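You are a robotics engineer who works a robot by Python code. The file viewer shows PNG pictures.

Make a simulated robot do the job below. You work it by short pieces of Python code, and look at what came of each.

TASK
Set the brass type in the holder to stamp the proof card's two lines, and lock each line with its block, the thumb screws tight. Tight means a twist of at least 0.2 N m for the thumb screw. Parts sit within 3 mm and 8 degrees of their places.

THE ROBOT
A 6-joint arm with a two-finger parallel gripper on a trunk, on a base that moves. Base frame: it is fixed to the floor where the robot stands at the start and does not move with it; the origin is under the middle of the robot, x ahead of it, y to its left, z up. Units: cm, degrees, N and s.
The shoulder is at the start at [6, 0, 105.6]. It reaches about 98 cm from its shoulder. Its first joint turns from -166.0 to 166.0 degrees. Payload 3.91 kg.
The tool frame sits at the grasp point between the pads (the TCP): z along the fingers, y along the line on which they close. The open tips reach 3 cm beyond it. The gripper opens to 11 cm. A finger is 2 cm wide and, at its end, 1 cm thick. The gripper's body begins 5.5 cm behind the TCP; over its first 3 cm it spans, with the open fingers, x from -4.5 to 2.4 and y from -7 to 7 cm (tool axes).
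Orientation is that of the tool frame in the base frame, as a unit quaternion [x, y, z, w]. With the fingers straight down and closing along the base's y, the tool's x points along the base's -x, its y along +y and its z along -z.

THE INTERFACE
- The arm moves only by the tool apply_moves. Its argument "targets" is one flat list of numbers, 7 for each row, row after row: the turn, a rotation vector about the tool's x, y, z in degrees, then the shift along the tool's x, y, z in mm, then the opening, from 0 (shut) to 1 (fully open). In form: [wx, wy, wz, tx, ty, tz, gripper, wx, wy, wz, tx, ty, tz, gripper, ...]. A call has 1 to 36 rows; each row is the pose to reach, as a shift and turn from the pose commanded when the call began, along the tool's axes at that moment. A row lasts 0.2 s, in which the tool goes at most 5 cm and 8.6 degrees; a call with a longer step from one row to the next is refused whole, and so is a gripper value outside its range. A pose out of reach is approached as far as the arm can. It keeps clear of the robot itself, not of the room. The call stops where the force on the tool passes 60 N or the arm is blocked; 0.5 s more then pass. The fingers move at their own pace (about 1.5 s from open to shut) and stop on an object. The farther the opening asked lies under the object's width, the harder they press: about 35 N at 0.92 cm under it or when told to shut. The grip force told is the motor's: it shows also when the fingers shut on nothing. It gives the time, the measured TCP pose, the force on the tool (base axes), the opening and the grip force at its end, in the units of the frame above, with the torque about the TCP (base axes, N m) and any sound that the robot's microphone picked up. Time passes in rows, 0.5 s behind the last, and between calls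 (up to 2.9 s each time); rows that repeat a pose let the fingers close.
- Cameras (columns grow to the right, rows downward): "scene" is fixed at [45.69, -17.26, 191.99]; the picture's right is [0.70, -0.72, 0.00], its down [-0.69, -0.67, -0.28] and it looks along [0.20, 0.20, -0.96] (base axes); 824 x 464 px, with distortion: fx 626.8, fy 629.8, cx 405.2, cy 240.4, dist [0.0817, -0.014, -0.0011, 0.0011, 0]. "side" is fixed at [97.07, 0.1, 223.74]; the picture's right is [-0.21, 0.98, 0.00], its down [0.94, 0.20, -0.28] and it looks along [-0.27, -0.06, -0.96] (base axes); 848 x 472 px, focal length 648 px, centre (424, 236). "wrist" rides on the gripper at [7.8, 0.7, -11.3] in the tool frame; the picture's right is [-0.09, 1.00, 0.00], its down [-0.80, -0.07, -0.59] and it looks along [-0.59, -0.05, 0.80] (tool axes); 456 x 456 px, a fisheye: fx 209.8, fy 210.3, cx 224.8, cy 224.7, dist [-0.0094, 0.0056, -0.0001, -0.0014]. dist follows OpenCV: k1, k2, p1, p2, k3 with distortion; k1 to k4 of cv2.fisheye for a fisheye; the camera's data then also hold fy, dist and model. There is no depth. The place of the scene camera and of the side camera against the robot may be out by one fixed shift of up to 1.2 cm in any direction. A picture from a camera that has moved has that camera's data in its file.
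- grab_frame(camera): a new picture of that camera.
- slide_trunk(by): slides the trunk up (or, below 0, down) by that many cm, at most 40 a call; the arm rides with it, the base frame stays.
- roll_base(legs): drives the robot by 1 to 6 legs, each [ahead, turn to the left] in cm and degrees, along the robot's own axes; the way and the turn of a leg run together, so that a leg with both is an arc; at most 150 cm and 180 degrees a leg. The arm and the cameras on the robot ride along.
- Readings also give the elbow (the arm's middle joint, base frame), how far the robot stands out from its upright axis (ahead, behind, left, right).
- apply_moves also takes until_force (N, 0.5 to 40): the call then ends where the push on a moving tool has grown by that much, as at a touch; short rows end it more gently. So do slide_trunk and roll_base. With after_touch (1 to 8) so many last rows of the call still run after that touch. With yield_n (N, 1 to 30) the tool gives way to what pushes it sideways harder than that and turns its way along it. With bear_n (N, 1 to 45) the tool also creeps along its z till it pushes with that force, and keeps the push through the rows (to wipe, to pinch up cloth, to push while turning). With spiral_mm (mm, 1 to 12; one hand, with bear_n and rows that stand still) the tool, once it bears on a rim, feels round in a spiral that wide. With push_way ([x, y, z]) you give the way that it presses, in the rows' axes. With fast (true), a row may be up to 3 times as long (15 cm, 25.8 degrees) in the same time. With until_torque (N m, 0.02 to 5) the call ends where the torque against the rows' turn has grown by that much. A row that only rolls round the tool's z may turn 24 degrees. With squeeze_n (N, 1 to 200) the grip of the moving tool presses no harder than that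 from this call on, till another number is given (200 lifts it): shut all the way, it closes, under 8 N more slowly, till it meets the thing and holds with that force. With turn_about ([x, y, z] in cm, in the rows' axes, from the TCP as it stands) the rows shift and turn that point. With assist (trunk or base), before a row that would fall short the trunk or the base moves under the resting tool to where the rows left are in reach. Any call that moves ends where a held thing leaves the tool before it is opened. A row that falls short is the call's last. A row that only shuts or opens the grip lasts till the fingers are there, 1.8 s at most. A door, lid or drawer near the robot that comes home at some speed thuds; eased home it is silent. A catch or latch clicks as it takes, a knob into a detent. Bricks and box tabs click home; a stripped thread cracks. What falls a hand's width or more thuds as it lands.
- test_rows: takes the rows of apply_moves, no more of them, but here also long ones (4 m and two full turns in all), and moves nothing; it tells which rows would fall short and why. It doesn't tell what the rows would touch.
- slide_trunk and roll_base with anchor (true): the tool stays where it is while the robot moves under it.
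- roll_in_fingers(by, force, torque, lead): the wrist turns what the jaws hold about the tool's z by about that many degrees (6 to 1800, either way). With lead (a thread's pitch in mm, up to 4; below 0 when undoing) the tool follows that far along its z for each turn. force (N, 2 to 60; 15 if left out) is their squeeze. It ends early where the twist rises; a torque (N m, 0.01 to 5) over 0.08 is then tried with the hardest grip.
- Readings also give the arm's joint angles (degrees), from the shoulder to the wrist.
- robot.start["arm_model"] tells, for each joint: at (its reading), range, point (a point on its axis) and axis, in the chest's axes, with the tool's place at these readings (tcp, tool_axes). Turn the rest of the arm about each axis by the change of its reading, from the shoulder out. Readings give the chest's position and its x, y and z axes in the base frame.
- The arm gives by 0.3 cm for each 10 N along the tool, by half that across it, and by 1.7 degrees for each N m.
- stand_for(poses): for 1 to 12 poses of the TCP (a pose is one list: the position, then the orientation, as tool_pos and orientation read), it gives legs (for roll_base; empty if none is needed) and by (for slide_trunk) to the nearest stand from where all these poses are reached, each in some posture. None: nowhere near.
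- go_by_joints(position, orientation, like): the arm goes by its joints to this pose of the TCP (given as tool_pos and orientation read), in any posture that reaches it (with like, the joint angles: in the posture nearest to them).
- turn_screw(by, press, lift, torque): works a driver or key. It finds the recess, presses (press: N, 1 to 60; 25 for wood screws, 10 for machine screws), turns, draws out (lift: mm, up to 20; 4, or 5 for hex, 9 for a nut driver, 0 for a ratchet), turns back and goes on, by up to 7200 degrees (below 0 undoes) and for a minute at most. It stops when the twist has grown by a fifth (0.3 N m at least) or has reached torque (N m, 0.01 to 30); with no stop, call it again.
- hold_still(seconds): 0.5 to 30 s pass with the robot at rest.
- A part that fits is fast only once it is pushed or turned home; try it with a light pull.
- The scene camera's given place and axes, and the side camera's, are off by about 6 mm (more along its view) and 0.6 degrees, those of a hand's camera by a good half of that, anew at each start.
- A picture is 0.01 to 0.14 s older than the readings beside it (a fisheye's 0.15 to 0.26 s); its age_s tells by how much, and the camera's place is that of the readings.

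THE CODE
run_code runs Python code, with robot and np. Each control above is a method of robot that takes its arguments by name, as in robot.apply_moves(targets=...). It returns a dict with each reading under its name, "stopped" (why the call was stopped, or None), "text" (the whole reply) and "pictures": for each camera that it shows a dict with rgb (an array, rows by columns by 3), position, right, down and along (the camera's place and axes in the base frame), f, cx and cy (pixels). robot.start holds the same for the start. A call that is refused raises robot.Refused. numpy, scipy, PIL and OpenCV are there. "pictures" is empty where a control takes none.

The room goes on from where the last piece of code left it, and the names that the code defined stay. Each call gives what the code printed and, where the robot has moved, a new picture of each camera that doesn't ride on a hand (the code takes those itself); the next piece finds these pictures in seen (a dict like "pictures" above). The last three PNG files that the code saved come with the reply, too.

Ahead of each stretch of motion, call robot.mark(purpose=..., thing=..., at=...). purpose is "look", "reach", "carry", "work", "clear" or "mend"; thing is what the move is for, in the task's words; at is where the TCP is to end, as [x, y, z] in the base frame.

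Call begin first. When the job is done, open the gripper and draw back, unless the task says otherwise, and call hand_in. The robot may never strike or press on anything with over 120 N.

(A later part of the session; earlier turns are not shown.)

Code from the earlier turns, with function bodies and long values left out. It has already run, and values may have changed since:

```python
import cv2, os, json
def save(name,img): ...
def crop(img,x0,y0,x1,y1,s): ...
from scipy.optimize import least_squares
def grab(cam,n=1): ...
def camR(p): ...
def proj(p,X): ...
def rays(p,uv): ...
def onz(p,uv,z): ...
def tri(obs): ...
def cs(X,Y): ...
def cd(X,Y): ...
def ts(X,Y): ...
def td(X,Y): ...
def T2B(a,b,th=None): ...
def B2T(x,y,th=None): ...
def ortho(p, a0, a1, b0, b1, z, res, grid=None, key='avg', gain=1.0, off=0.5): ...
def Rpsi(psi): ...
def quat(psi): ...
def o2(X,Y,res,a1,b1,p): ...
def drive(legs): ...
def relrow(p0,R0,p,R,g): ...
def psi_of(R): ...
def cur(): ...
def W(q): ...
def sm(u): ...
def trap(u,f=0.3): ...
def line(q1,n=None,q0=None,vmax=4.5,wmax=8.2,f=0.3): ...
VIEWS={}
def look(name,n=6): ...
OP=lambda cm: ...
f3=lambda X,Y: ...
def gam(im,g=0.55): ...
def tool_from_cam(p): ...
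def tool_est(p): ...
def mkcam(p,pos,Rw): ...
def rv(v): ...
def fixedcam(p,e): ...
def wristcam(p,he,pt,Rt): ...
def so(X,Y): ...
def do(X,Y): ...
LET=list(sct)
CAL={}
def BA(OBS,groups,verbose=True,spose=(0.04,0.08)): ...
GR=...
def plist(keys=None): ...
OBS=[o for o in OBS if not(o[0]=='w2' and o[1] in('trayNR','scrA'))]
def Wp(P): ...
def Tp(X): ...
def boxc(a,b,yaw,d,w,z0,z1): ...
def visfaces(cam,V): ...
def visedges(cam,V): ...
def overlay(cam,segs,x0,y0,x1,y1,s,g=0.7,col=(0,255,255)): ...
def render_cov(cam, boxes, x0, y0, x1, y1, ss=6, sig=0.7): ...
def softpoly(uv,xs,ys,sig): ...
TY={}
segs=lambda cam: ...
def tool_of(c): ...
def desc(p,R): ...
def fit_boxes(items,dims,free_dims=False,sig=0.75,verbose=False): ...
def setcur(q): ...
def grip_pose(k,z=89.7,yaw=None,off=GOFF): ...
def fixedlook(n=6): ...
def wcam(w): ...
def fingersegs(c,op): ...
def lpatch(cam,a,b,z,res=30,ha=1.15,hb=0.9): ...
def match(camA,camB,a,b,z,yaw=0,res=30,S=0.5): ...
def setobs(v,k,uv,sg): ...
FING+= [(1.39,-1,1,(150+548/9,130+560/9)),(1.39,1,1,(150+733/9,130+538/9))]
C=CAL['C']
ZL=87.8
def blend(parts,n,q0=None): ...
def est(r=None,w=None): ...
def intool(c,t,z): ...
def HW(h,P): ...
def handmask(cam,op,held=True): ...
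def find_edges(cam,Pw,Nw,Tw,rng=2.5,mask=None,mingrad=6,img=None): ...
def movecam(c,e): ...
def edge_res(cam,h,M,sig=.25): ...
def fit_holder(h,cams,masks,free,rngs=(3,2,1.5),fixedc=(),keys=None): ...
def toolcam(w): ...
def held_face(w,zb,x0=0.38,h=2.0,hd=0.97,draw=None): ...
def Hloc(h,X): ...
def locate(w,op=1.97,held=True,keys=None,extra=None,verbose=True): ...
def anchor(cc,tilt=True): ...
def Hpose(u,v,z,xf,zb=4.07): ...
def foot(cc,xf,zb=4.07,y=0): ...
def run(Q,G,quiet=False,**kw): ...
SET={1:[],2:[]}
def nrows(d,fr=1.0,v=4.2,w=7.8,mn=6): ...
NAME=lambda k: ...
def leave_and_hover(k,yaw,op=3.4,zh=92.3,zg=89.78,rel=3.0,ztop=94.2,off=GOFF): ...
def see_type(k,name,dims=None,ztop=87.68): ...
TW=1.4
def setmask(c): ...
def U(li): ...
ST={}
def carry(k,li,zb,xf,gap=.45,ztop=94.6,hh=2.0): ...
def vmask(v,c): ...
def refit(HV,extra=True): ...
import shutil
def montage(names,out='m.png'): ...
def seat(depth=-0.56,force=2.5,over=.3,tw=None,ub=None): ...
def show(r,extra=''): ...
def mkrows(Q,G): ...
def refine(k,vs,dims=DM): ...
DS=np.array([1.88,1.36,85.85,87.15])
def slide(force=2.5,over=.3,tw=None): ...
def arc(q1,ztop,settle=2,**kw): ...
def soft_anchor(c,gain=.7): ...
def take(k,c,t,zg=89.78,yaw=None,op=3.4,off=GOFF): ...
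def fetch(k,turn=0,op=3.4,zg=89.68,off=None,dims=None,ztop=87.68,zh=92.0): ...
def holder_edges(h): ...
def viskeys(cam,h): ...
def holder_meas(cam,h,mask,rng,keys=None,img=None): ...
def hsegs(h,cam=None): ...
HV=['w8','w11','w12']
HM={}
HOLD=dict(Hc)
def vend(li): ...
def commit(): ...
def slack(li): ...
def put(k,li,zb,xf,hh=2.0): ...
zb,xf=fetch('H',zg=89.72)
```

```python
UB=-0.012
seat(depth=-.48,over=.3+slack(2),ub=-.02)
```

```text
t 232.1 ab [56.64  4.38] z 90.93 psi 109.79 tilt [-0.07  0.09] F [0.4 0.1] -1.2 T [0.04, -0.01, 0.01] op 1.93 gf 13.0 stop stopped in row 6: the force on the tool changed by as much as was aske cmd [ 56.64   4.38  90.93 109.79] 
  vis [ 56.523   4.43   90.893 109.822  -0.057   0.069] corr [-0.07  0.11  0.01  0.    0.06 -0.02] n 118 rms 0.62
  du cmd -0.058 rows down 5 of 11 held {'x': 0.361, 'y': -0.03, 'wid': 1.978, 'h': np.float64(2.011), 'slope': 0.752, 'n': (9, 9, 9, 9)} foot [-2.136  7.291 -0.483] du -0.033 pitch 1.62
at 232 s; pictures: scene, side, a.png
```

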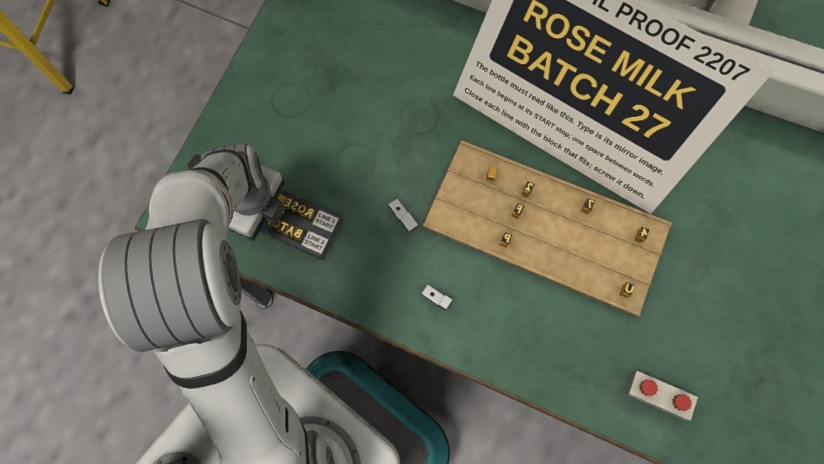

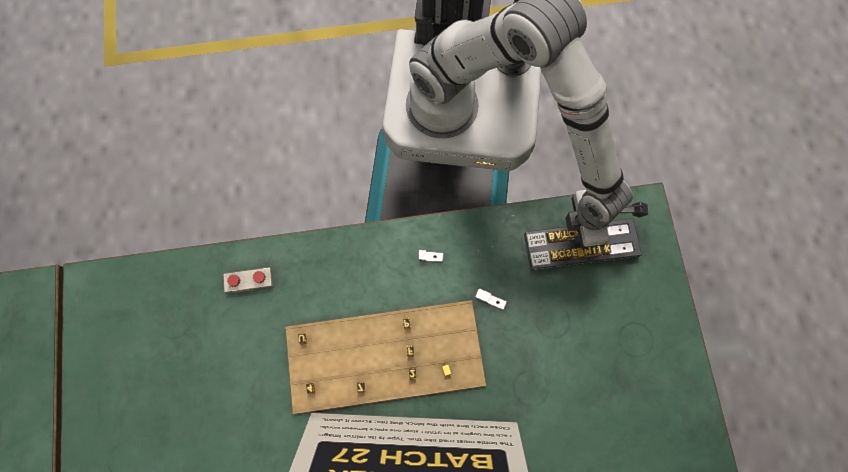

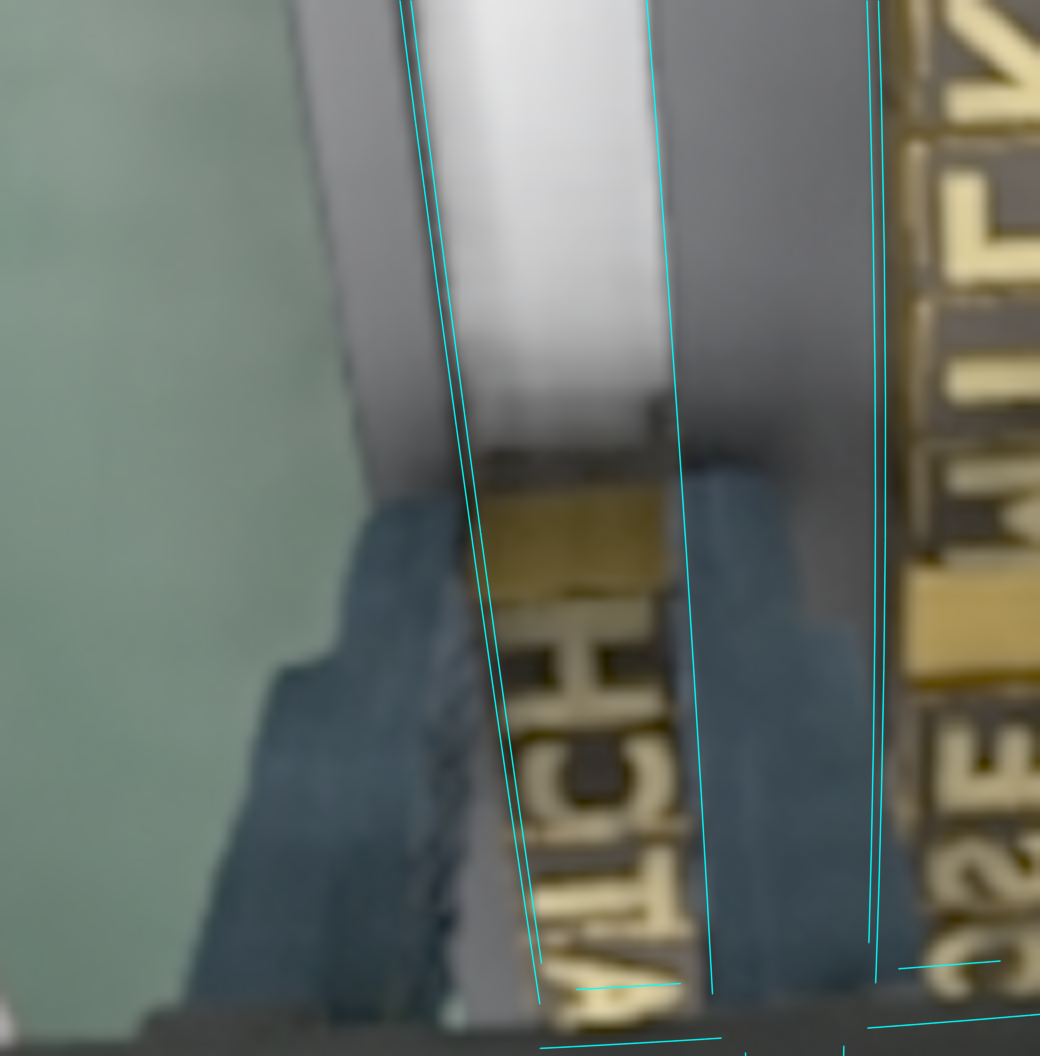

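```python
commit()
zb,xf=fetch('sp2',zg=89.62,dims=DS,ztop=87.22,zh=91.7); put('sp2',2,zb,xf,hh=1.5)
```

```text
t 236.7 ab [ 81.66 -27.29] z 91.82 psi 120.25 tilt [ 0.07 -0.09] F [-1.2  0.1] 0.0 T [0.02, -0.01, 0.0] op 3.45 gf 0.0 stop None cmd [ 81.52 -27.36  91.7  120.41] 
sp2 seen [ 81.61 -27.9   11.94] was [ 81.63 -27.91  10.71] tool [ 81.58 -27.27  91.87 120.23   0.11  -0.06]
t 239.2 ab [ 81.54 -27.37] z 89.54 psi 121.69 tilt [0. 0.] F [-0.1 -0.1] -0.6 T [-0.01, 0.02, -0.02] op 1.95 gf 4.6 stop None cmd [ 81.5  -27.41  89.62 121.64] {'mean force': [0.34, -0.03, 0.13]}
zb 3.91 {'x': 0.151, 'y': -0.032, 'wid': 1.995, 'h': nan, 'slope': 0.222, 'n': (9, 0, 9, 9)}
t 243.9 ab [56.31  6.55] z 91.78 psi 109.95 tilt [ 0.23 -0.12] F [1.4 0.3] 0.0 T [-0.01, -0.04, 0.02] op 1.95 gf 12.4 stop None cmd [ 56.54   6.49  91.75 109.71] 
  vis [ 56.344   6.512  91.767 109.606   0.153  -0.137] corr [ 0.06 -0.    0.01  0.    0.02 -0.25] n 112 rms 0.65
  held {'x': 0.198, 'y': -0.048, 'wid': 1.96, 'h': nan, 'slope': -1.065, 'n': (9, 0, 9, 9)} foot [-2.338  9.196  0.418] du -0.234 gap 0.50
t 247.0 ab [56.53  5.68] z 90.63 psi 109.95 tilt [ 0.07 -0.09] F [-0.5  0.6] -1.0 T [-0.01, 0.04, -0.01] op 1.95 gf 12.7 stop stopped in row 13: the force on the tool changed by as much as was ask cmd [ 56.53   5.68  90.63 109.95] 
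  vis [ 56.607   5.746  90.743 109.715   0.02   -0.017] corr [-0.   -0.04  0.04  0.01  0.03 -0.15] n 115 rms 0.62
  du cmd 0.184 rows down 5 of 13 held {'x': 0.202, 'y': -0.034, 'wid': 1.989, 'h': nan, 'slope': -0.228, 'n': (9, 0, 9, 9)} foot [-2.046  8.442 -0.606] du 0.057 pitch 1.15
at 247 s; pictures: scene, side, m.png
```

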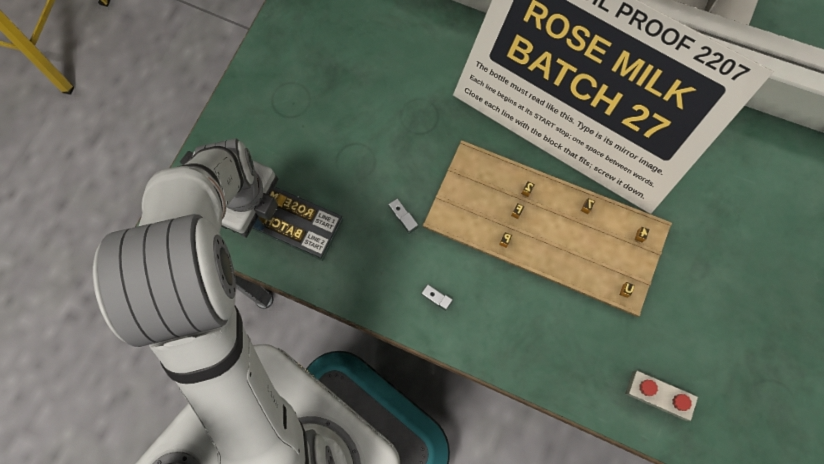

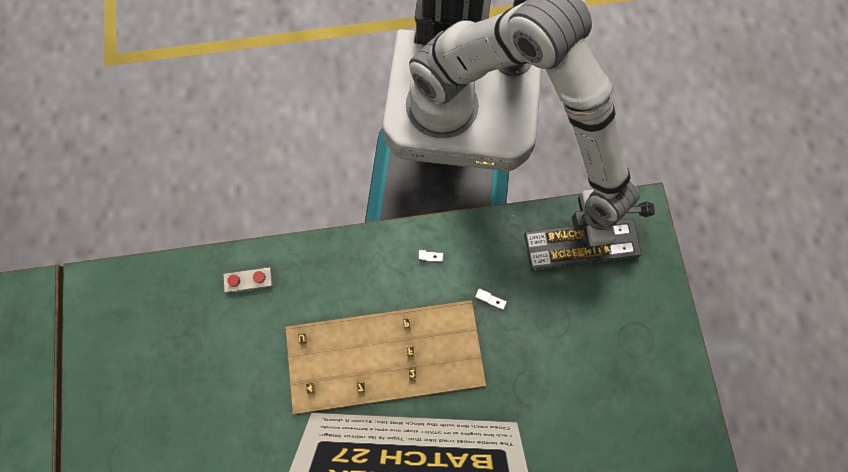

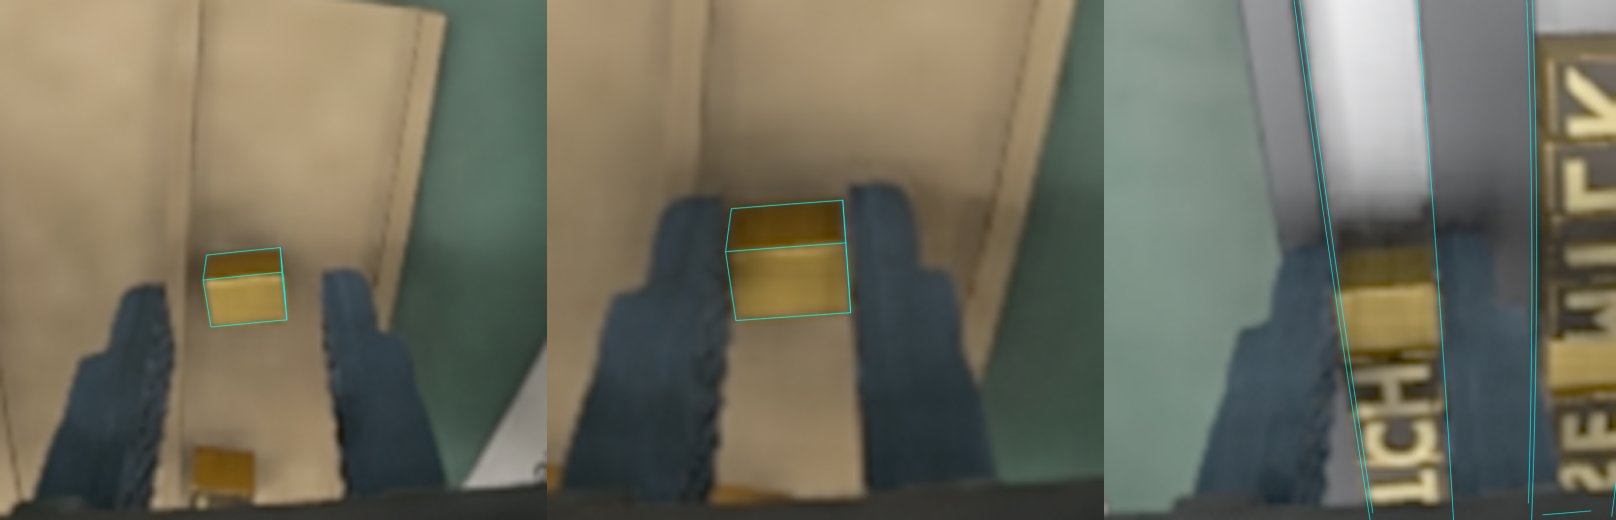

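```python
UB=-0.03
def slack(li): return max(0,vend(li)-(.06+TW*len(SET[li])))
commit()
zb,xf=fetch('2',zg=89.74); put('2',2,zb,xf); shutil.move('m.png','m1.png')
commit()
zb,xf=fetch('7',zg=89.74); put('7',2,zb,xf)
```

```text
t 252.4 ab [ 81.85 -34.54] z 91.91 psi 105.85 tilt [-0.25 -0.03] F [-0.7  0.6] -0.1 T [-0.02, 0.0, 0.0] op 3.42 gf 0.0 stop None cmd [ 81.61 -34.46  92.   105.67] 
2 seen [ 81.47 -35.03  -2.96] was [ 81.57 -35.02  -4.03] tool [ 81.85 -34.44  91.94 105.85  -0.24  -0.02]
t 255.4 ab [ 81.6  -34.44] z 89.83 psi 106.83 tilt [ 0.16 -0.03] F [-0.2  0.4] 0.0 T [-0.02, -0.01, 0.0] op 1.95 gf 9.4 stop None cmd [ 81.49 -34.53  89.74 106.74] {'mean force': [0.19, -0.07, 0.12]}
zb 4.11 {'x': 0.181, 'y': -0.024, 'wid': 2.039, 'h': np.float64(2.01), 'slope': -0.537, 'n': (9, 9, 9, 9)}
t 260.2 ab [56.44  7.6 ] z 91.92 psi 109.79 tilt [-0.07  0.09] F [-0.4 -1.5] -0.6 T [-0.02, 0.03, 0.01] op 1.92 gf 13.3 stop None cmd [ 56.54   7.62  91.95 109.71] 
  vis [ 56.425   7.758  92.022 109.716  -0.074   0.192] corr [ 0.02  0.12  0.12  0.03 -0.   -0.02] n 107 rms 0.61
  held {'x': 0.192, 'y': -0.015, 'wid': 2.001, 'h': np.float64(2.091), 'slope': -1.408, 'n': (9, 9, 9, 9)} foot [-2.239 10.46   0.475] du -0.136 gap 0.62
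t 262.5 ab [56.54  7.14] z 91.0 psi 109.79 tilt [-0.07  0.09] F [0.4 0.6] -0.8 T [-0.01, 0.02, -0.01] op 1.92 gf 13.2 stop stopped in row 9: the force on the tool changed by as much as was aske cmd [ 56.54   7.14  91.   109.79] 
  vis [ 56.527   7.203  91.032 109.754  -0.031   0.127] corr [ 0.02  0.03  0.05 -0.    0.01 -0.05] n 108 rms 0.58
  du cmd 0.101 rows down 4 of 10 held {'x': 0.21, 'y': -0.015, 'wid': 1.988, 'h': np.float64(2.094), 'slope': -0.934, 'n': (9, 9, 9, 9)} foot [-2.129  9.918 -0.515] du -0.026 pitch 1.48
t 268.2 ab [ 83.17 -45.33] z 91.91 psi 106.26 tilt [0. 0.] F [-0.1  0.1] -0.7 T [-0.01, 0.01, -0.03] op 3.42 gf 0.0 stop None cmd [ 82.93 -45.2   92.   106.26] 
7 seen [ 82.88 -45.77  -0.98] was [ 82.89 -45.76  -3.44] tool [ 83.09 -45.28  91.97 106.24  -0.05   0.06]
t 270.6 ab [ 82.87 -45.41] z 89.65 psi 108.55 tilt [-0.09 -0.07] F [0.5 0.4] 0.4 T [0.0, 0.0, 0.01] op 1.92 gf 9.1 stop None cmd [ 82.89 -45.27  89.74 108.72] {'mean force': [0.05, 0.28, 0.09]}
zb 4.01 {'x': 0.218, 'y': -0.013, 'wid': 2.006, 'h': np.float64(1.961), 'slope': -0.126, 'n': (9, 9, 9, 9)}
t 276.3 ab [56.44  9.03] z 91.87 psi 109.63 tilt [-0.09 -0.07] F [ 0.1 -0.1] -0.5 T [-0.01, -0.01, 0.05] op 1.92 gf 12.9 stop None cmd [ 56.54   9.05  91.85 109.71] 
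  vis [ 56.454   9.103  91.773 109.433  -0.076  -0.02 ] corr [ 0.04  0.06 -0.05  0.01 -0.   -0.16] n 100 rms 0.66
  held {'x': 0.285, 'y': -0.017, 'wid': 1.973, 'h': np.float64(2.092), 'slope': 0.117, 'n': (9, 9, 9, 9)} foot [-2.211 11.882  0.323] du -0.107 gap 0.56
t 278.8 ab [56.61  8.46] z 90.92 psi 110.11 tilt [0.03 0.16] F [ 0.4 -0.5] -0.4 T [0.02, 0.0, -0.01] op 1.92 gf 13.3 stop stopped in row 10: the force on the tool changed by as much as was ask cmd [ 56.61   8.46  90.92 110.11] 
  vis [ 56.523   8.539  90.931 109.952  -0.059   0.093] corr [-0.06  0.02 -0.03 -0.    0.02 -0.12] n 102 rms 0.68
  du cmd 0.070 rows down 4 of 11 held {'x': 0.278, 'y': -0.009, 'wid': 1.974, 'h': np.float64(2.086), 'slope': 0.14, 'n': (9, 9, 9, 9)} foot [-2.137 11.32  -0.52 ] du -0.033 pitch 1.40
at 279 s; pictures: scene, side, m1.png, m.png
```

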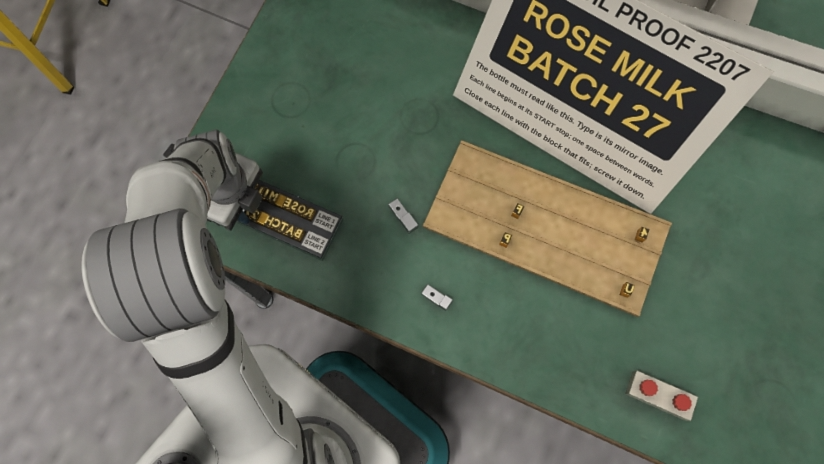

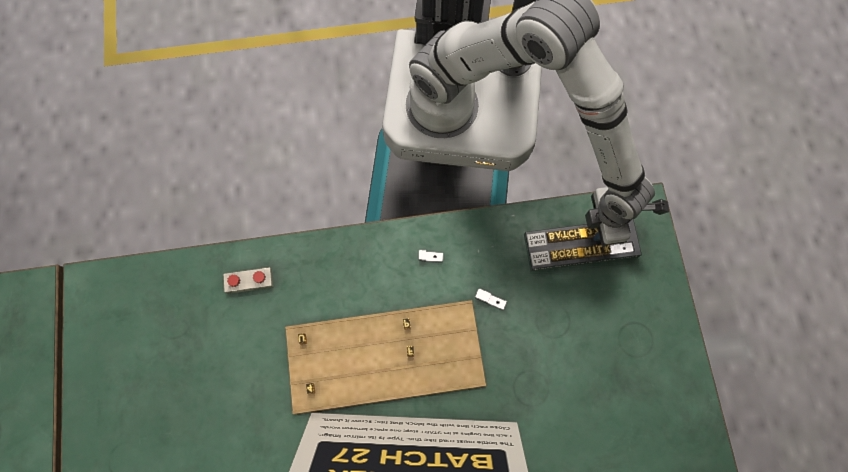

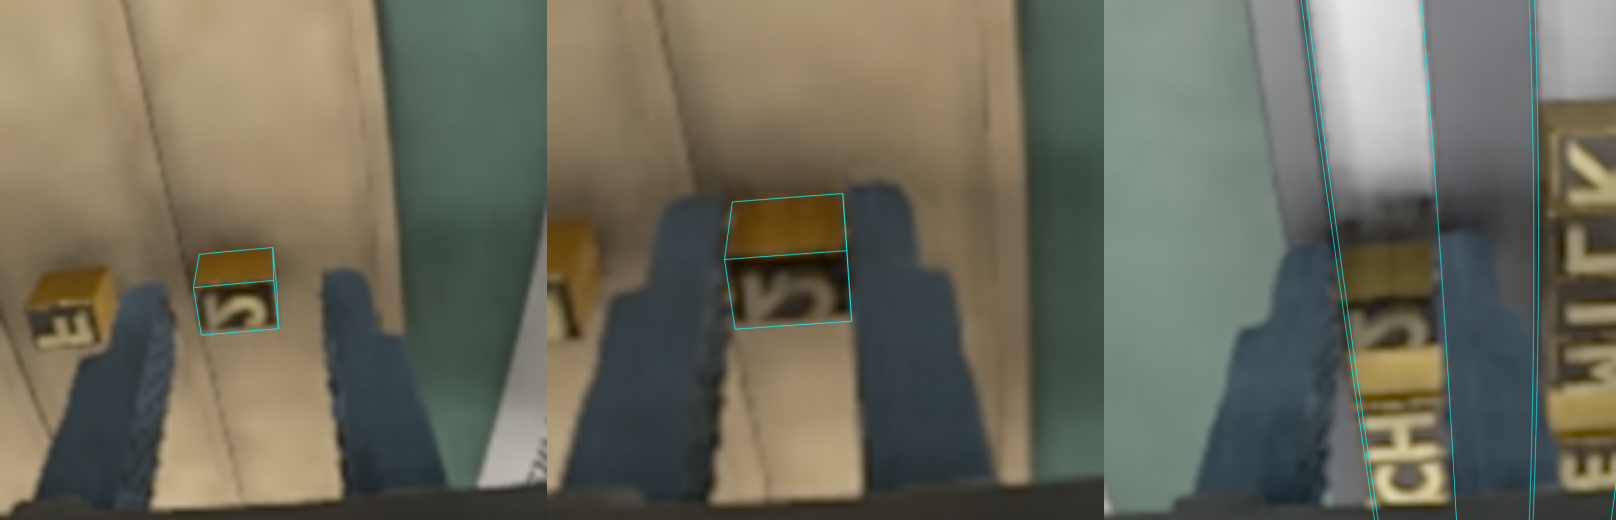

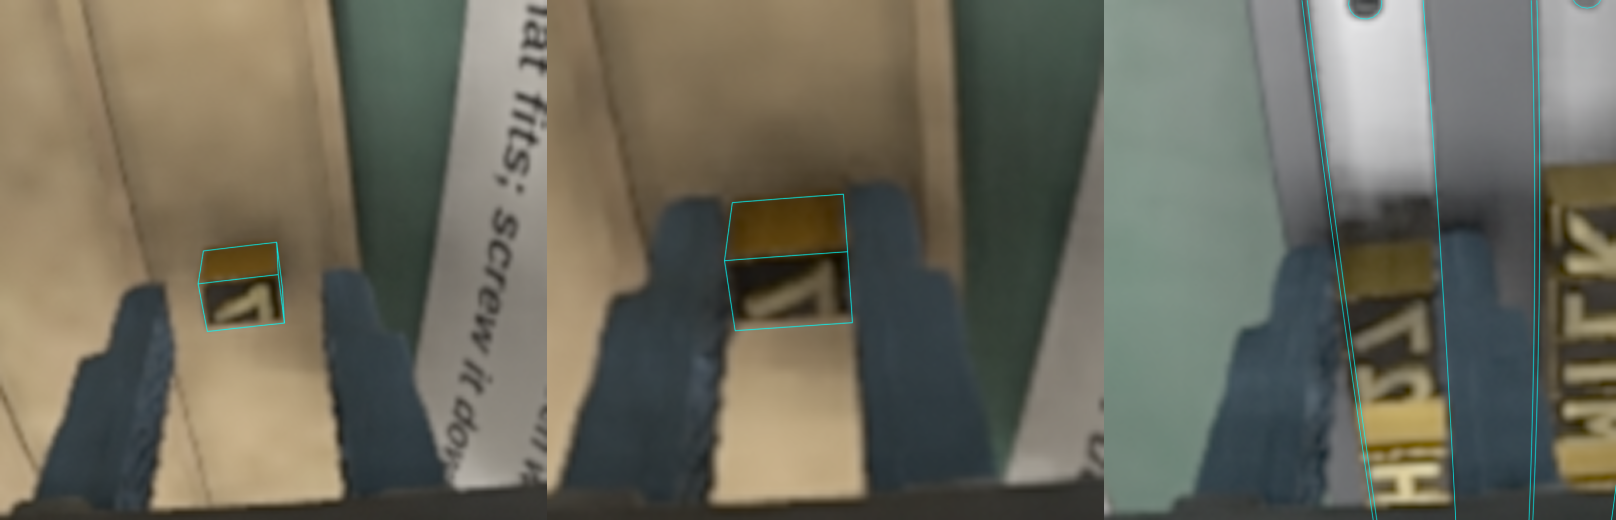

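```python
commit(); print(SET[2])
seq=list(VIEWS); print(seq)
settled=['w7','gO','gS','gE','gsp1','gM','hI','gI','hL','gL','hK','dK','gK','hB','gB','hA','gA','hT','gT','hC','gC','hH','gH','hsp2','gsp2','h2','g2','h7','g7']
settled=[v for v in settled if v not in('dK',)]
POS={k:B2T(*CAL['X'][k][:2]) for k in LET}
def present(k,v): return ('g'+k not in seq or seq.index('g'+k)>seq.index(v)) and k!='R'
cands={}
for v in settled+['w4']:
    c_=wcam(VIEWS[v]); m=handmask(c_,VIEWS[v]['meas']['opening'],held=(v[0]!='h'))
    for k in LET:
        if not present(k,v): continue
        uv=proj(c_,boxc(*POS[k],TY[k][2],2.1,1.6,ZL,ZL)[:4])
        if (uv<2).any() or (uv>453).any(): continue
        if m[uv[:,1].astype(int),uv[:,0].astype(int)].any(): continue
        dv=Wp([*POS[k],ZL])[0]-c_['position']; ang=np.degrees(np.arctan2(np.hypot(dv[0],dv[1]),-dv[2]))
        if ang<42: cands.setdefault(k,[]).append((ang,v,c_))
OB2=[]
for k,L in cands.items():
    L.sort(key=lambda t:t[0]); ref=L[0]
    a,b,_=match(C['sc'],ref[2],*POS[k],ZL,TY[k][2]); n=0
    for ang,v,c_ in L:
        a2,b2,s_=match(ref[2],c_,a,b,ZL,TY[k][2])
        if s_>.8: OB2.append([v,k,tuple(proj(c_,Wp([a2,b2,ZL]))[0]-CAL['pp']),.25]); n+=1
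    for v in('sc','sd'):
        a2,b2,s_=match(ref[2],C[v],a,b,ZL,TY[k][2])
        if s_>.8: OB2.append([v,k,tuple(proj(C[v],Wp([a2,b2,ZL]))[0]),.25])
    print(k,n,len(L),end='; ')
CAL0=dict(CAL); FING0=list(FING)
extraobs=[o for o in OBS if o[0] in('sc','sd') and o[1] not in LET]
cnt={}
for o in OB2: cnt[o[0]]=cnt.get(o[0],0)+1
print(cnt)
BA(OB2+extraobs,GR[:-2]+[GR[-1]],spose=(.05,.1)); CAL1=dict(CAL); plist(['F','P','U','4','trayNR','scrA','scrB','longhole','shorthole','hole1','hole2','l1_farR'])
CAL.update(CAL0); print('old he',CAL0['he'])
```

```text
[('B', 1.5607061356131005), ('A', 3.185892720084285), ('T', 4.435993679950353), ('C', 5.672150800730241), ('H', 7.291332262829417), ('sp2', 8.442249063614534), ('2', 9.918107241304186), ('7', 11.319657894346372)]
['w1', 'w2', 'w3', 'wr0', 'w4', 'w5', 'w6', 'w7', 'w8', 'w9', 'w10', 'w11', 'w12', 'hO', 'gO', 'pO', 'sO', 'hS', 'gS', 'pS', 'sS', 'hE', 'gE', 'pE', 'sE', 'hsp1', 'gsp1', 'psp1', 'ssp1', 'hM', 'gM', 'pM', 'sM', 'hI', 'gI', 'pI', 'sI', 'hL', 'gL', 'pL', 'sL', 'hK', 'dK', 'gK', 'pK', 'sK', 'hB', 'gB', 'pB', 'sB', 'hA', 'gA', 'pA', 'sA', 'hT', 'gT', 'pT', 'sT', 'hC', 'gC', 'pC', 'sC', 'hH', 'gH', 'pH', 'sH', 'hsp2', 'gsp2', 'psp2', 'ssp2', 'h2', 'g2', 'p2', 's2', 'h7', 'g7', 'p7', 's7']
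I 4 4; 7 8 8; S 2 2; K 2 2; A 3 3; C 3 3; T 5 5; M 1 1; F 10 11; 2 8 9; H 10 10; P 10 10; B 6 7; L 1 1; U 2 2; 4 1 1; {'w4': 7, 'w7': 5, 'hI': 6, 'gS': 7, 'sc': 15, 'sd': 16, 'hA': 4, 'gA': 2, 'hK': 3, 'gK': 2, 'h7': 3, 'gO': 3, 'hC': 1, 'gM': 2, 'hB': 4, 'gB': 3, 'hT': 2, 'gI': 5, 'hH': 4, 'gH': 3, 'gE': 5, 'g7': 1, 'gT': 1, 'hL': 2, 'gL': 1}
sc [-0.84 -0.41  1.16 -0.11  0.46 -0.04] sd [-0.05 -0.69 -0.77 -0.19 -0.12  0.21]
he [ 0.521  0.302 -0.319  0.295  0.101 -0.088] +- [0.039 0.036 0.05  0.136 0.145 0.082] fing [0.929 0.104 0.226 0.187]
g7 [ 0.023  0.068 -0.015 -0.001 -0.012 -0.05 ]
gA [ 0.044 -0.035  0.036  0.014  0.01   0.023]
gB [-0.044 -0.009 -0.    -0.002  0.007  0.027]
gE [-0.074 -0.054 -0.038  0.004  0.009 -0.009]
gH [ 0.016  0.012  0.011  0.004 -0.001  0.008]
gI [ 0.008  0.009 -0.096 -0.027 -0.03  -0.044]
gK [ 0.004 -0.012 -0.016 -0.012 -0.005  0.027]
gL [-0.034  0.016  0.026 -0.001  0.014 -0.01 ]
gM [ 0.076  0.041  0.016  0.001 -0.012  0.015]
gO [-0.056 -0.06  -0.024 -0.022  0.011  0.014]
gS [-0.041  0.022 -0.069  0.011  0.026 -0.012]
gT [-0.026  0.043 -0.041  0.03   0.    -0.02 ]
h7 [-0.027 -0.009  0.101  0.008  0.025 -0.036]
hA [-0.021  0.094  0.034  0.041  0.027 -0.011]
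hB [-0.046  0.057  0.004  0.018  0.006  0.051]
hC [ 0.139 -0.013  0.017 -0.004 -0.024  0.003]
hH [-0.036  0.002 -0.018  0.001  0.013  0.005]
hI [ 0.06  -0.096  0.121 -0.008 -0.002  0.008]
hK [-0.027 -0.055 -0.016 -0.023  0.007  0.033]
hL [ 0.014 -0.032 -0.024 -0.007 -0.011  0.009]
hT [ 0.058 -0.058  0.057 -0.031 -0.012  0.008]
w4 [ 0.018  0.006 -0.047 -0.009  0.02   0.02 ]
w7 [ 0.028  0.07   0.014  0.023 -0.     0.005]
sc rms 0.13 []
sd rms 0.16 []
g7 rms 0.07 []
gA rms 0.09 []
gB rms 0.05 []
gE rms 0.05 []
gH rms 0.04 []
gI rms 0.07 []
gK rms 0.06 []
gL rms 0.06 []
gM rms 0.1 []
gO rms 0.08 []
gS rms 0.1 []
gT rms 0.09 []
h7 rms 0.11 []
hA rms 0.09 []
hB rms 0.06 []
hC rms 0.13 []
hH rms 0.05 []
hI rms 0.09 []
hK rms 0.04 []
hL rms 0.04 []
hT rms 0.08 []
w4 rms 0.06 []
w7 rms 0.09 []
F [[0.24, 0.05], [-0.0, -0.36], [-0.11, 0.22], [0.09, 1.08], [-0.05, -0.01], [-0.31, -0.21], [-0.15, -0.5], [-0.32, 0.38]]
4 [ 81.66 -55.72] 88.0 +- [0.03 0.04 0.05]
F [ 76.92 -34.77] 88.0 +- [0.02 0.02 0.05]
P [ 71.11 -34.86] 88.0 +- [0.02 0.02 0.05]
U [ 71.36 -56.75] 88.0 +- [0.03 0.03 0.05]
hole1 [60.79 14.02] 86.73 +- [0.13 0.18 0.33]
hole2 [56.57 14.  ] 86.74 +- [0.14 0.17 0.33]
l1_farR [61.91 -2.27] 87.35 +- [0.11 0.12 0.21]
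longhole [ 68.82 -14.96] 85.87 +- [0.1  0.11 0.29]
scrA [ 57.27 -64.78] 88.1 +- [0.07 0.08 0.22]
scrB [ 57.35 -70.19] 88.1 +- [0.08 0.09 0.22]
shorthole [ 57.12 -26.93] 85.87 +- [0.09 0.09 0.29]
trayNR [ 68.31 -60.32] 86.01 +- [0.09 0.09 0.19]
old he [ 0.48109357  0.24114796 -0.18100337  0.17801168 -0.04797818 -0.14976127]
at 279 s; pictures: none, as the robot has not moved
```

```python
CAL.update(CAL1); Cn=CAL1['C']; SC,SD=Cn['sc'],Cn['sd']
full1=list(SET[1]); full2=list(SET[2]); o2_=[k for k,_ in full2]
HV=[v for v in HV if v!='w8']
for v in['pB','sB','pA','sA','pT','sT','pC','sC','pH','sH','psp2','ssp2','p2','s2','p7','s7']:
    SET[2]=full2[:o2_.index(v[1:])]; c_=wcam(VIEWS[v]); HM[v]=handmask(c_,1.97)|setmask(c_); HV.append(v)
SET[2]=full2
HOLD_old=dict(HOLD); HOLD['zt']+=.15; HOLD['b']+=.08
Hd,kd=refit(HV,False); HOLD=dict(Hd)
cF=locate(VIEWS['s7'],extra=lambda c:HM['s7'])
ims=[]
for v,box in(('w8',(255,205,300,255)),('hM',None),('gM',None),('hC',None),('hT',None),('gT',None)):
    c_=wcam(VIEWS[v]); ims.append(ortho(c_,64,72,-21,-12,86.2,55,1,gain=1.3))
ims2=[ortho(wcam(VIEWS[v]),53,61,-32.5,-23.5,86.2,55,1,gain=1.3) for v in('hT','gT','hO')]
save('a.png',np.vstack([np.hstack(ims[:3]),np.hstack(ims[3:]),np.hstack(ims2)]))
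```

```text
{'a': 58.675, 'b': -2.427, 'yaw': -0.003, 'zt': 87.542, 'dep': 0.738, 's': 2.106, 'hw': 1.06, 'L': 18.232, 'ow': 4.15, 'v0': -4.5, 'lv0': -0.337, 'lv1': -4.21, 'lw': 1.467, 'hv': 16.403, 'hr': 0.328, 'bias': -0.066} k [ 0.  0. -0.  0. -0.] cost 680.0
[[ 0.03  0.03  0.02  0.12  0.    0.06]
 [ 0.02 -0.07 -0.03  0.04 -0.01  0.06]
 [-0.02  0.1  -0.02  0.13 -0.    0.03]
 [ 0.05 -0.06 -0.05  0.03 -0.    0.07]
 [ 0.04 -0.04 -0.02  0.06 -0.01  0.05]
 [ 0.02 -0.02 -0.06  0.04 -0.02 -0.04]
 [-0.13  0.04 -0.04  0.03 -0.03 -0.01]
 [-0.01  0.08  0.02  0.04 -0.03  0.02]
 [-0.05 -0.   -0.12  0.02 -0.06  0.08]
 [ 0.16 -0.06  0.03  0.01 -0.03  0.04]
 [ 0.08 -0.02  0.05  0.02 -0.03  0.  ]
 [ 0.01 -0.09 -0.02 -0.01 -0.05  0.01]
 [ 0.06 -0.01 -0.07 -0.   -0.05  0.06]
 [-0.09 -0.    0.09  0.03  0.   -0.03]
 [-0.02  0.05 -0.    0.03  0.02 -0.03]
 [-0.11  0.11  0.01  0.01  0.03 -0.05]
 [ 0.08 -0.09  0.01  0.   -0.01  0.  ]
 [-0.09  0.07  0.06  0.04  0.02  0.01]
 [-0.03  0.06  0.04  0.01  0.02 -0.01]
 [-0.1  -0.07  0.05  0.02  0.01  0.03]
 [-0.12 -0.02  0.02  0.    0.01  0.02]
 [ 0.02 -0.05  0.   -0.   -0.    0.01]
 [-0.06  0.09 -0.02 -0.    0.03  0.02]
 [ 0.08 -0.02 -0.01 -0.01  0.01 -0.19]
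 [ 0.01 -0.06  0.01  0.01  0.01 -0.1 ]
 [ 0.03  0.1   0.09  0.02 -0.01 -0.  ]
 [ 0.03  0.02  0.02 -0.01 -0.   -0.03]
 [ 0.06  0.04 -0.06 -0.01 -0.01 -0.12]
 [-0.04  0.01 -0.05 -0.02  0.01 -0.07]]
  vis [ 56.538   8.523  90.909 109.98   -0.05    0.077] corr [-0.04  0.01 -0.05 -0.02  0.01 -0.09] n 102 rms 0.59
at 279 s; pictures: a.png
```

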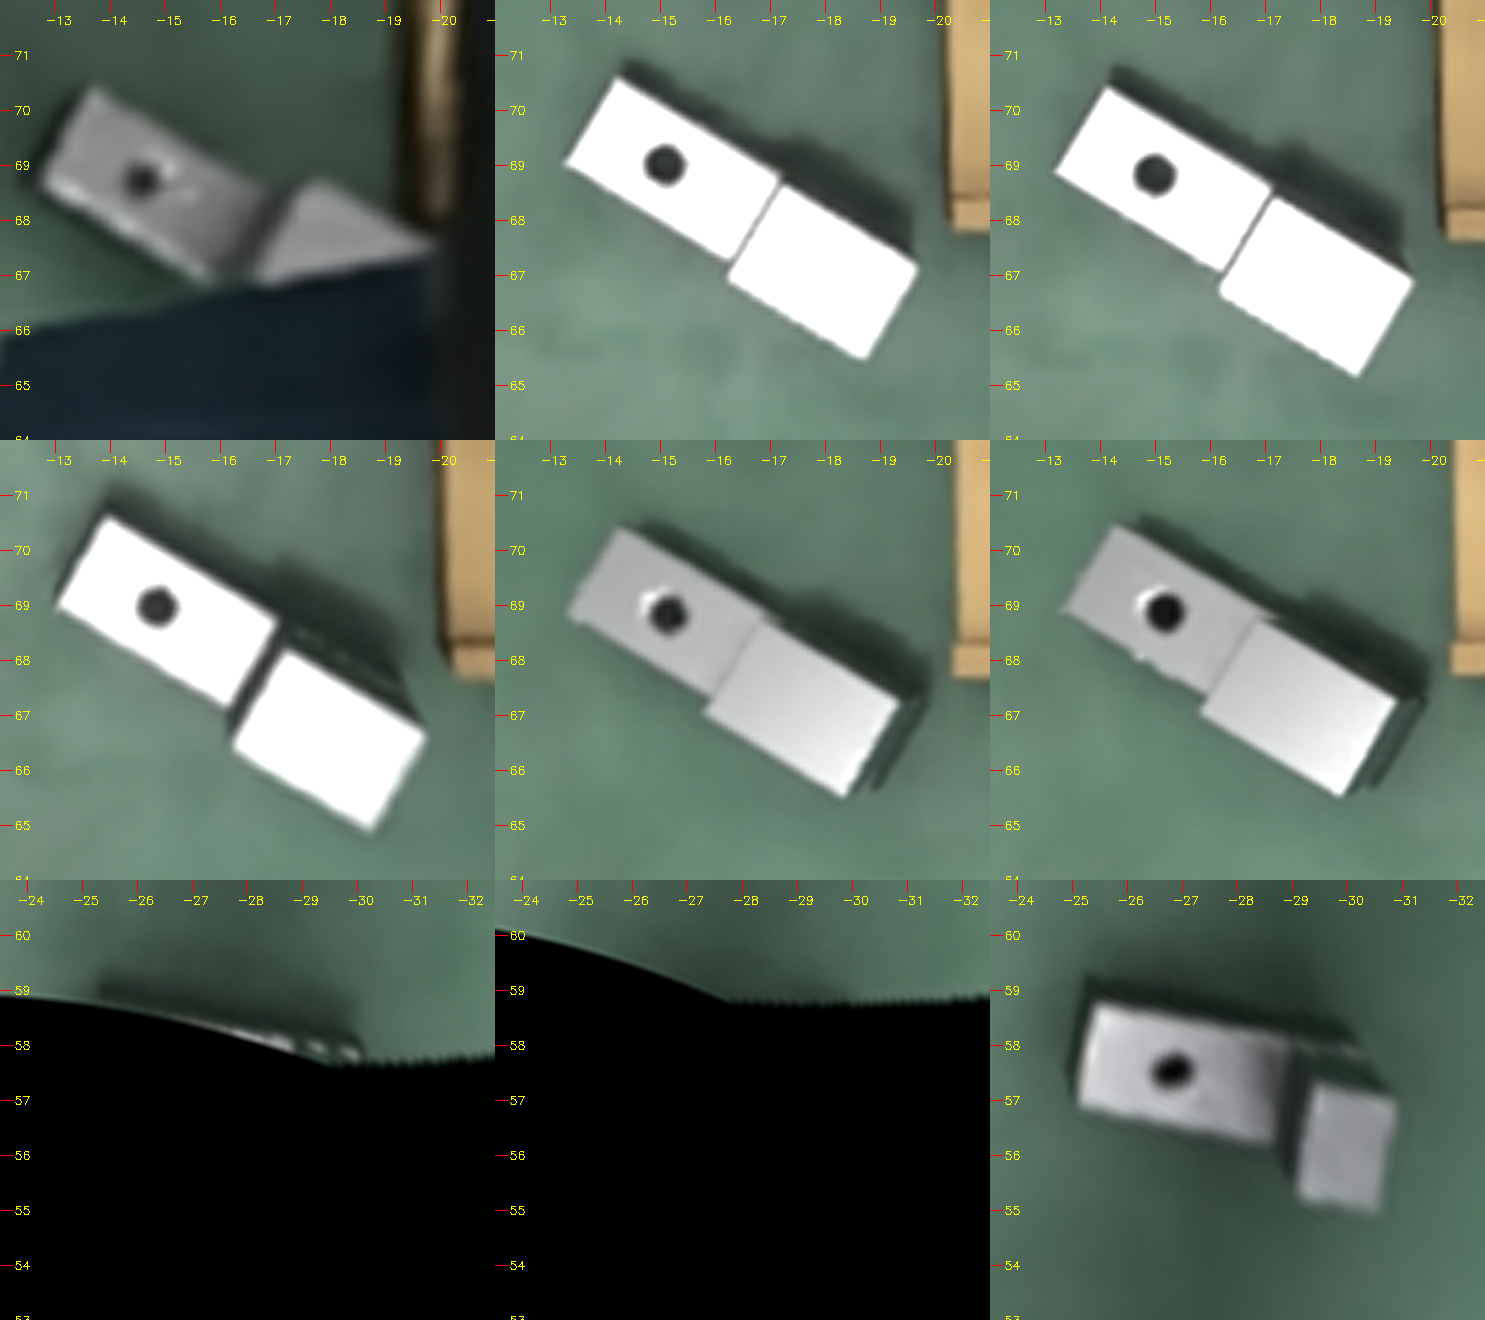

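```python
def BW(B,P):
    P=np.atleast_2d(np.array(P,float)); c,s=np.cos(np.radians(B['yaw'])),np.sin(np.radians(B['yaw']))
    return Wp(np.c_[B['a']+c*P[:,0]-s*P[:,1],B['b']+s*P[:,0]+c*P[:,1],B['z1']+P[:,2]])
def block_edges(B):
    E={}; t=np.linspace(0,1,8)[:,None]; w=B['w']; h=B['dh']
    def seg(n,A,Bb,N):
        P=np.array(A,float)+t*(np.array(Bb,float)-np.array(A,float)); E[n]=(P,np.tile(np.array(N,float),(len(P),1)))
    seg('tail',(-w+.2,B['t'],0),(w-.2,B['t'],0),(0,-1,0))
    for sg in(-1,1):
        seg('lo%d'%sg,(sg*w,B['t']-.2,0),(sg*w,-B['s']+.7,0),(-sg,0,0))
        seg('hi%d'%sg,(sg*B['w2'],-B['s']-.25,h),(sg*B['w2'],-B['n']+.2,h),(-sg,0,0))
    seg('nose',(-w+.2,-B['n'],h),(w-.2,-B['n'],h),(0,1,0))
    seg('step',(-w+.3,-B['s'],h),(w-.3,-B['s'],h),(0,-1,0))
    an=np.arange(16)*np.pi/8; N=np.c_[np.cos(an),np.sin(an),0*an]; E['hole']=(B['hr']*N,N)
    return E
def bsegs(B):
    S=[]
    for k,(P,N) in block_edges(B).items():
        Pw=BW(B,P); S+=[(Pw[i],Pw[(i+1)%16]) for i in range(16)] if k=='hole' else [(Pw[0],Pw[-1])]
    return S
def fit_block(B,cams,free,masks=None,rngs=(4,2.5,1.5),sp=(.05,.05,.05,.1,.1,.1),skip=(),pri={}):
    B=dict(B); es=np.zeros((len(cams),6)); masks=masks or [None]*len(cams); nf=len(free)
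    for rng in rngs:
        Ms=[]
        for c_,e,m in zip(cams,es,masks):
            cc=movecam(c_,e); M={}
            rel=Tp(cc['position'])[0][:2]-[B['a'],B['b']]; cv_=-np.sin(np.radians(B['yaw']))*rel[0]+np.cos(np.radians(B['yaw']))*rel[1]
            for k,(P,N) in block_edges(B).items():
                if k in skip or (k=='step' and cv_<2): continue
                Pw=BW(B,P);Nw=BW(B,P+N)-Pw; uv,n,ok=find_edges(cc,Pw,Nw,np.cross(Nw,[0,0,1.]),rng,m)
                if ok.sum()>2: M[k]=(uv,n,ok)
            Ms.append(M)
        def res(x):
            G=dict(B);G.update(zip(free,x[:nf])); E=block_edges(G); ee=x[nf:].reshape(-1,6); out=[(ee/np.array(sp)).ravel(),[(G[k]-v[0])/v[1] for k,v in pri.items()]]
            for c_,e,M in zip(cams,ee,Ms):
                cc=movecam(c_,e)
                for k,(uv,n,ok) in M.items(): out.append(((((proj(cc,BW(G,E[k][0]))-uv)*n).sum(1)-G['bias'])/.3)[ok])
            return np.concatenate(out)
        s=least_squares(res,np.r_[[B[k] for k in free],es.ravel()],loss='soft_l1'); B.update(zip(free,s.x[:nf])); es=s.x[nf:].reshape(-1,6)
    B={k:float(v) for k,v in B.items()}; print({k:round(v,3) for k,v in B.items()},'rms %.2f'%np.sqrt((s.fun**2).mean()))
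    return B,[movecam(c_,e) for c_,e in zip(cams,es)]
BL=dict(a=68.85,b=-15.0,yaw=31,z1=85.95,dh=1.2,w=.92,w2=.92,t=1.7,s=1.7,n=4.6,hr=.35,bias=0)
cams=[wcam(VIEWS[v]) for v in('gM','hC','gC','hT','gT','hM')]
BL,cm=fit_block(BL,cams,['a','b','yaw','z1','dh','w','w2','t','s','n','hr'],masks=[handmask(c_,3.4) for c_ in cams])
BS=dict(BL);BS.update(a=57.15,b=-26.95,yaw=9,n=BL['n']-1.4)
cams2=[wcam(VIEWS['hO']),SC,SD]
BS,cm2=fit_block(BS,cams2,['a','b','yaw','n'],sp=(.1,.1,.05,.05,.05,.05))
def ov(c_,S,s=7,r=45):
    uv=proj(c_,np.mean([A for A,_ in S],0))[0]; x0,y0=int(np.clip(uv[0]-r,0,c_['avg'].shape[1]-2*r)),int(np.clip(uv[1]-r,0,c_['avg'].shape[0]-2*r)); return overlay(c_,S,x0,y0,x0+2*r,y0+2*r,s)
save('a.png',np.vstack([np.hstack([ov(c_,bsegs(BL),5) for c_ in (cm[0],cm[1],cm[4])]),np.hstack([ov(c_,bsegs(BS),9,25) for c_ in cm2])]))
```

```text
{'a': 68.859, 'b': -14.994, 'yaw': 75.82, 'z1': 85.973, 'dh': -51780.032, 'w': 0.88, 'w2': 6852.912, 't': 1.557, 's': 7.242, 'n': 12041.823, 'hr': 0.528, 'bias': 0.0} rms 0.00
{'a': 57.226, 'b': -26.864, 'yaw': -8.268, 'z1': 85.973, 'dh': -51780.032, 'w': 0.88, 'w2': 6852.912, 't': 1.557, 's': 7.242, 'n': 17147.275, 'hr': 0.528, 'bias': 0.0} rms 2.59
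at 279 s; pictures: a.png
```

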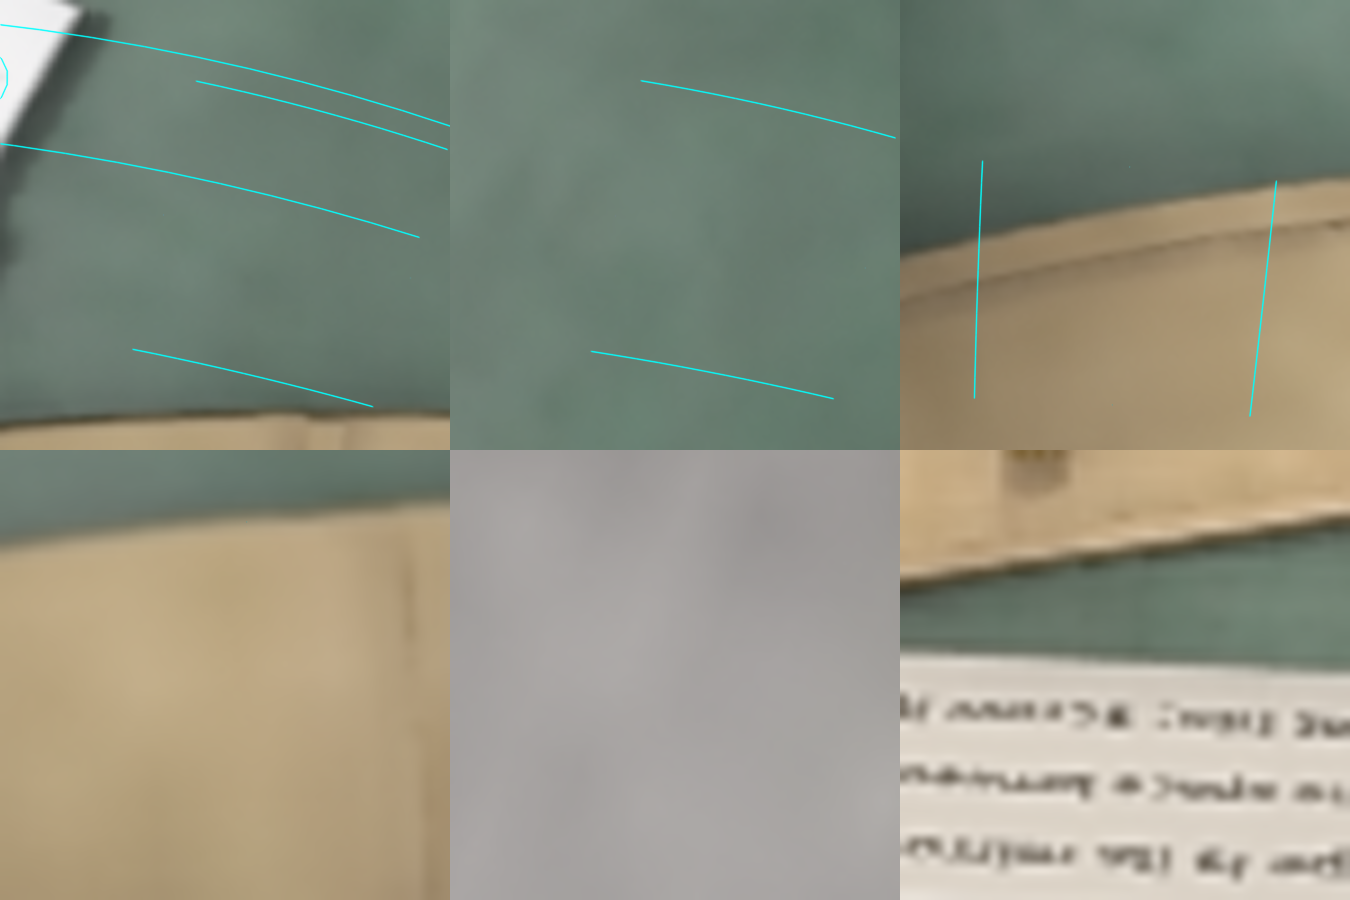

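```python
BL=dict(a=68.85,b=-15.0,yaw=-31,z1=85.95,dh=1.2,w=.92,w2=.92,t=1.7,s=1.9,n=4.7,hr=.38,bias=0)
pri={'t':(1.7,.3),'s':(1.9,.3),'n':(4.7,.3),'dh':(1.2,.5),'w2':(.92,.2),'w':(.92,.2)}
BL,cm=fit_block(BL,cams,['a','b','yaw','z1','dh','w','w2','t','s','n','hr'],masks=[handmask(c_,3.4) for c_ in cams],pri=pri)
BS=dict(BL);BS.update(a=57.15,b=-26.95,yaw=-9,n=BL['n']-1.4)
BS,cm2=fit_block(BS,cams2,['a','b','yaw','n'],sp=(.1,.1,.05,.05,.05,.05),rngs=(2.5,1.5,1.5))
save('a.png',np.vstack([np.hstack([ov(c_,bsegs(BL),5) for c_ in (cm[0],cm[1],cm[4])]),np.hstack([ov(c_,bsegs(BS),9,25) for c_ in cm2])]))
```

```text
{'a': 68.867, 'b': -14.992, 'yaw': -30.83, 'z1': 85.922, 'dh': 1.048, 'w': 0.933, 'w2': 0.972, 't': 1.623, 's': 1.979, 'n': 4.828, 'hr': 0.365, 'bias': 0.0} rms 0.71
{'a': 57.204, 'b': -26.922, 'yaw': -10.6, 'z1': 85.922, 'dh': 1.048, 'w': 0.933, 'w2': 0.972, 't': 1.623, 's': 1.979, 'n': 3.452, 'hr': 0.365, 'bias': 0.0} rms 0.86
at 279 s; pictures: a.png
```

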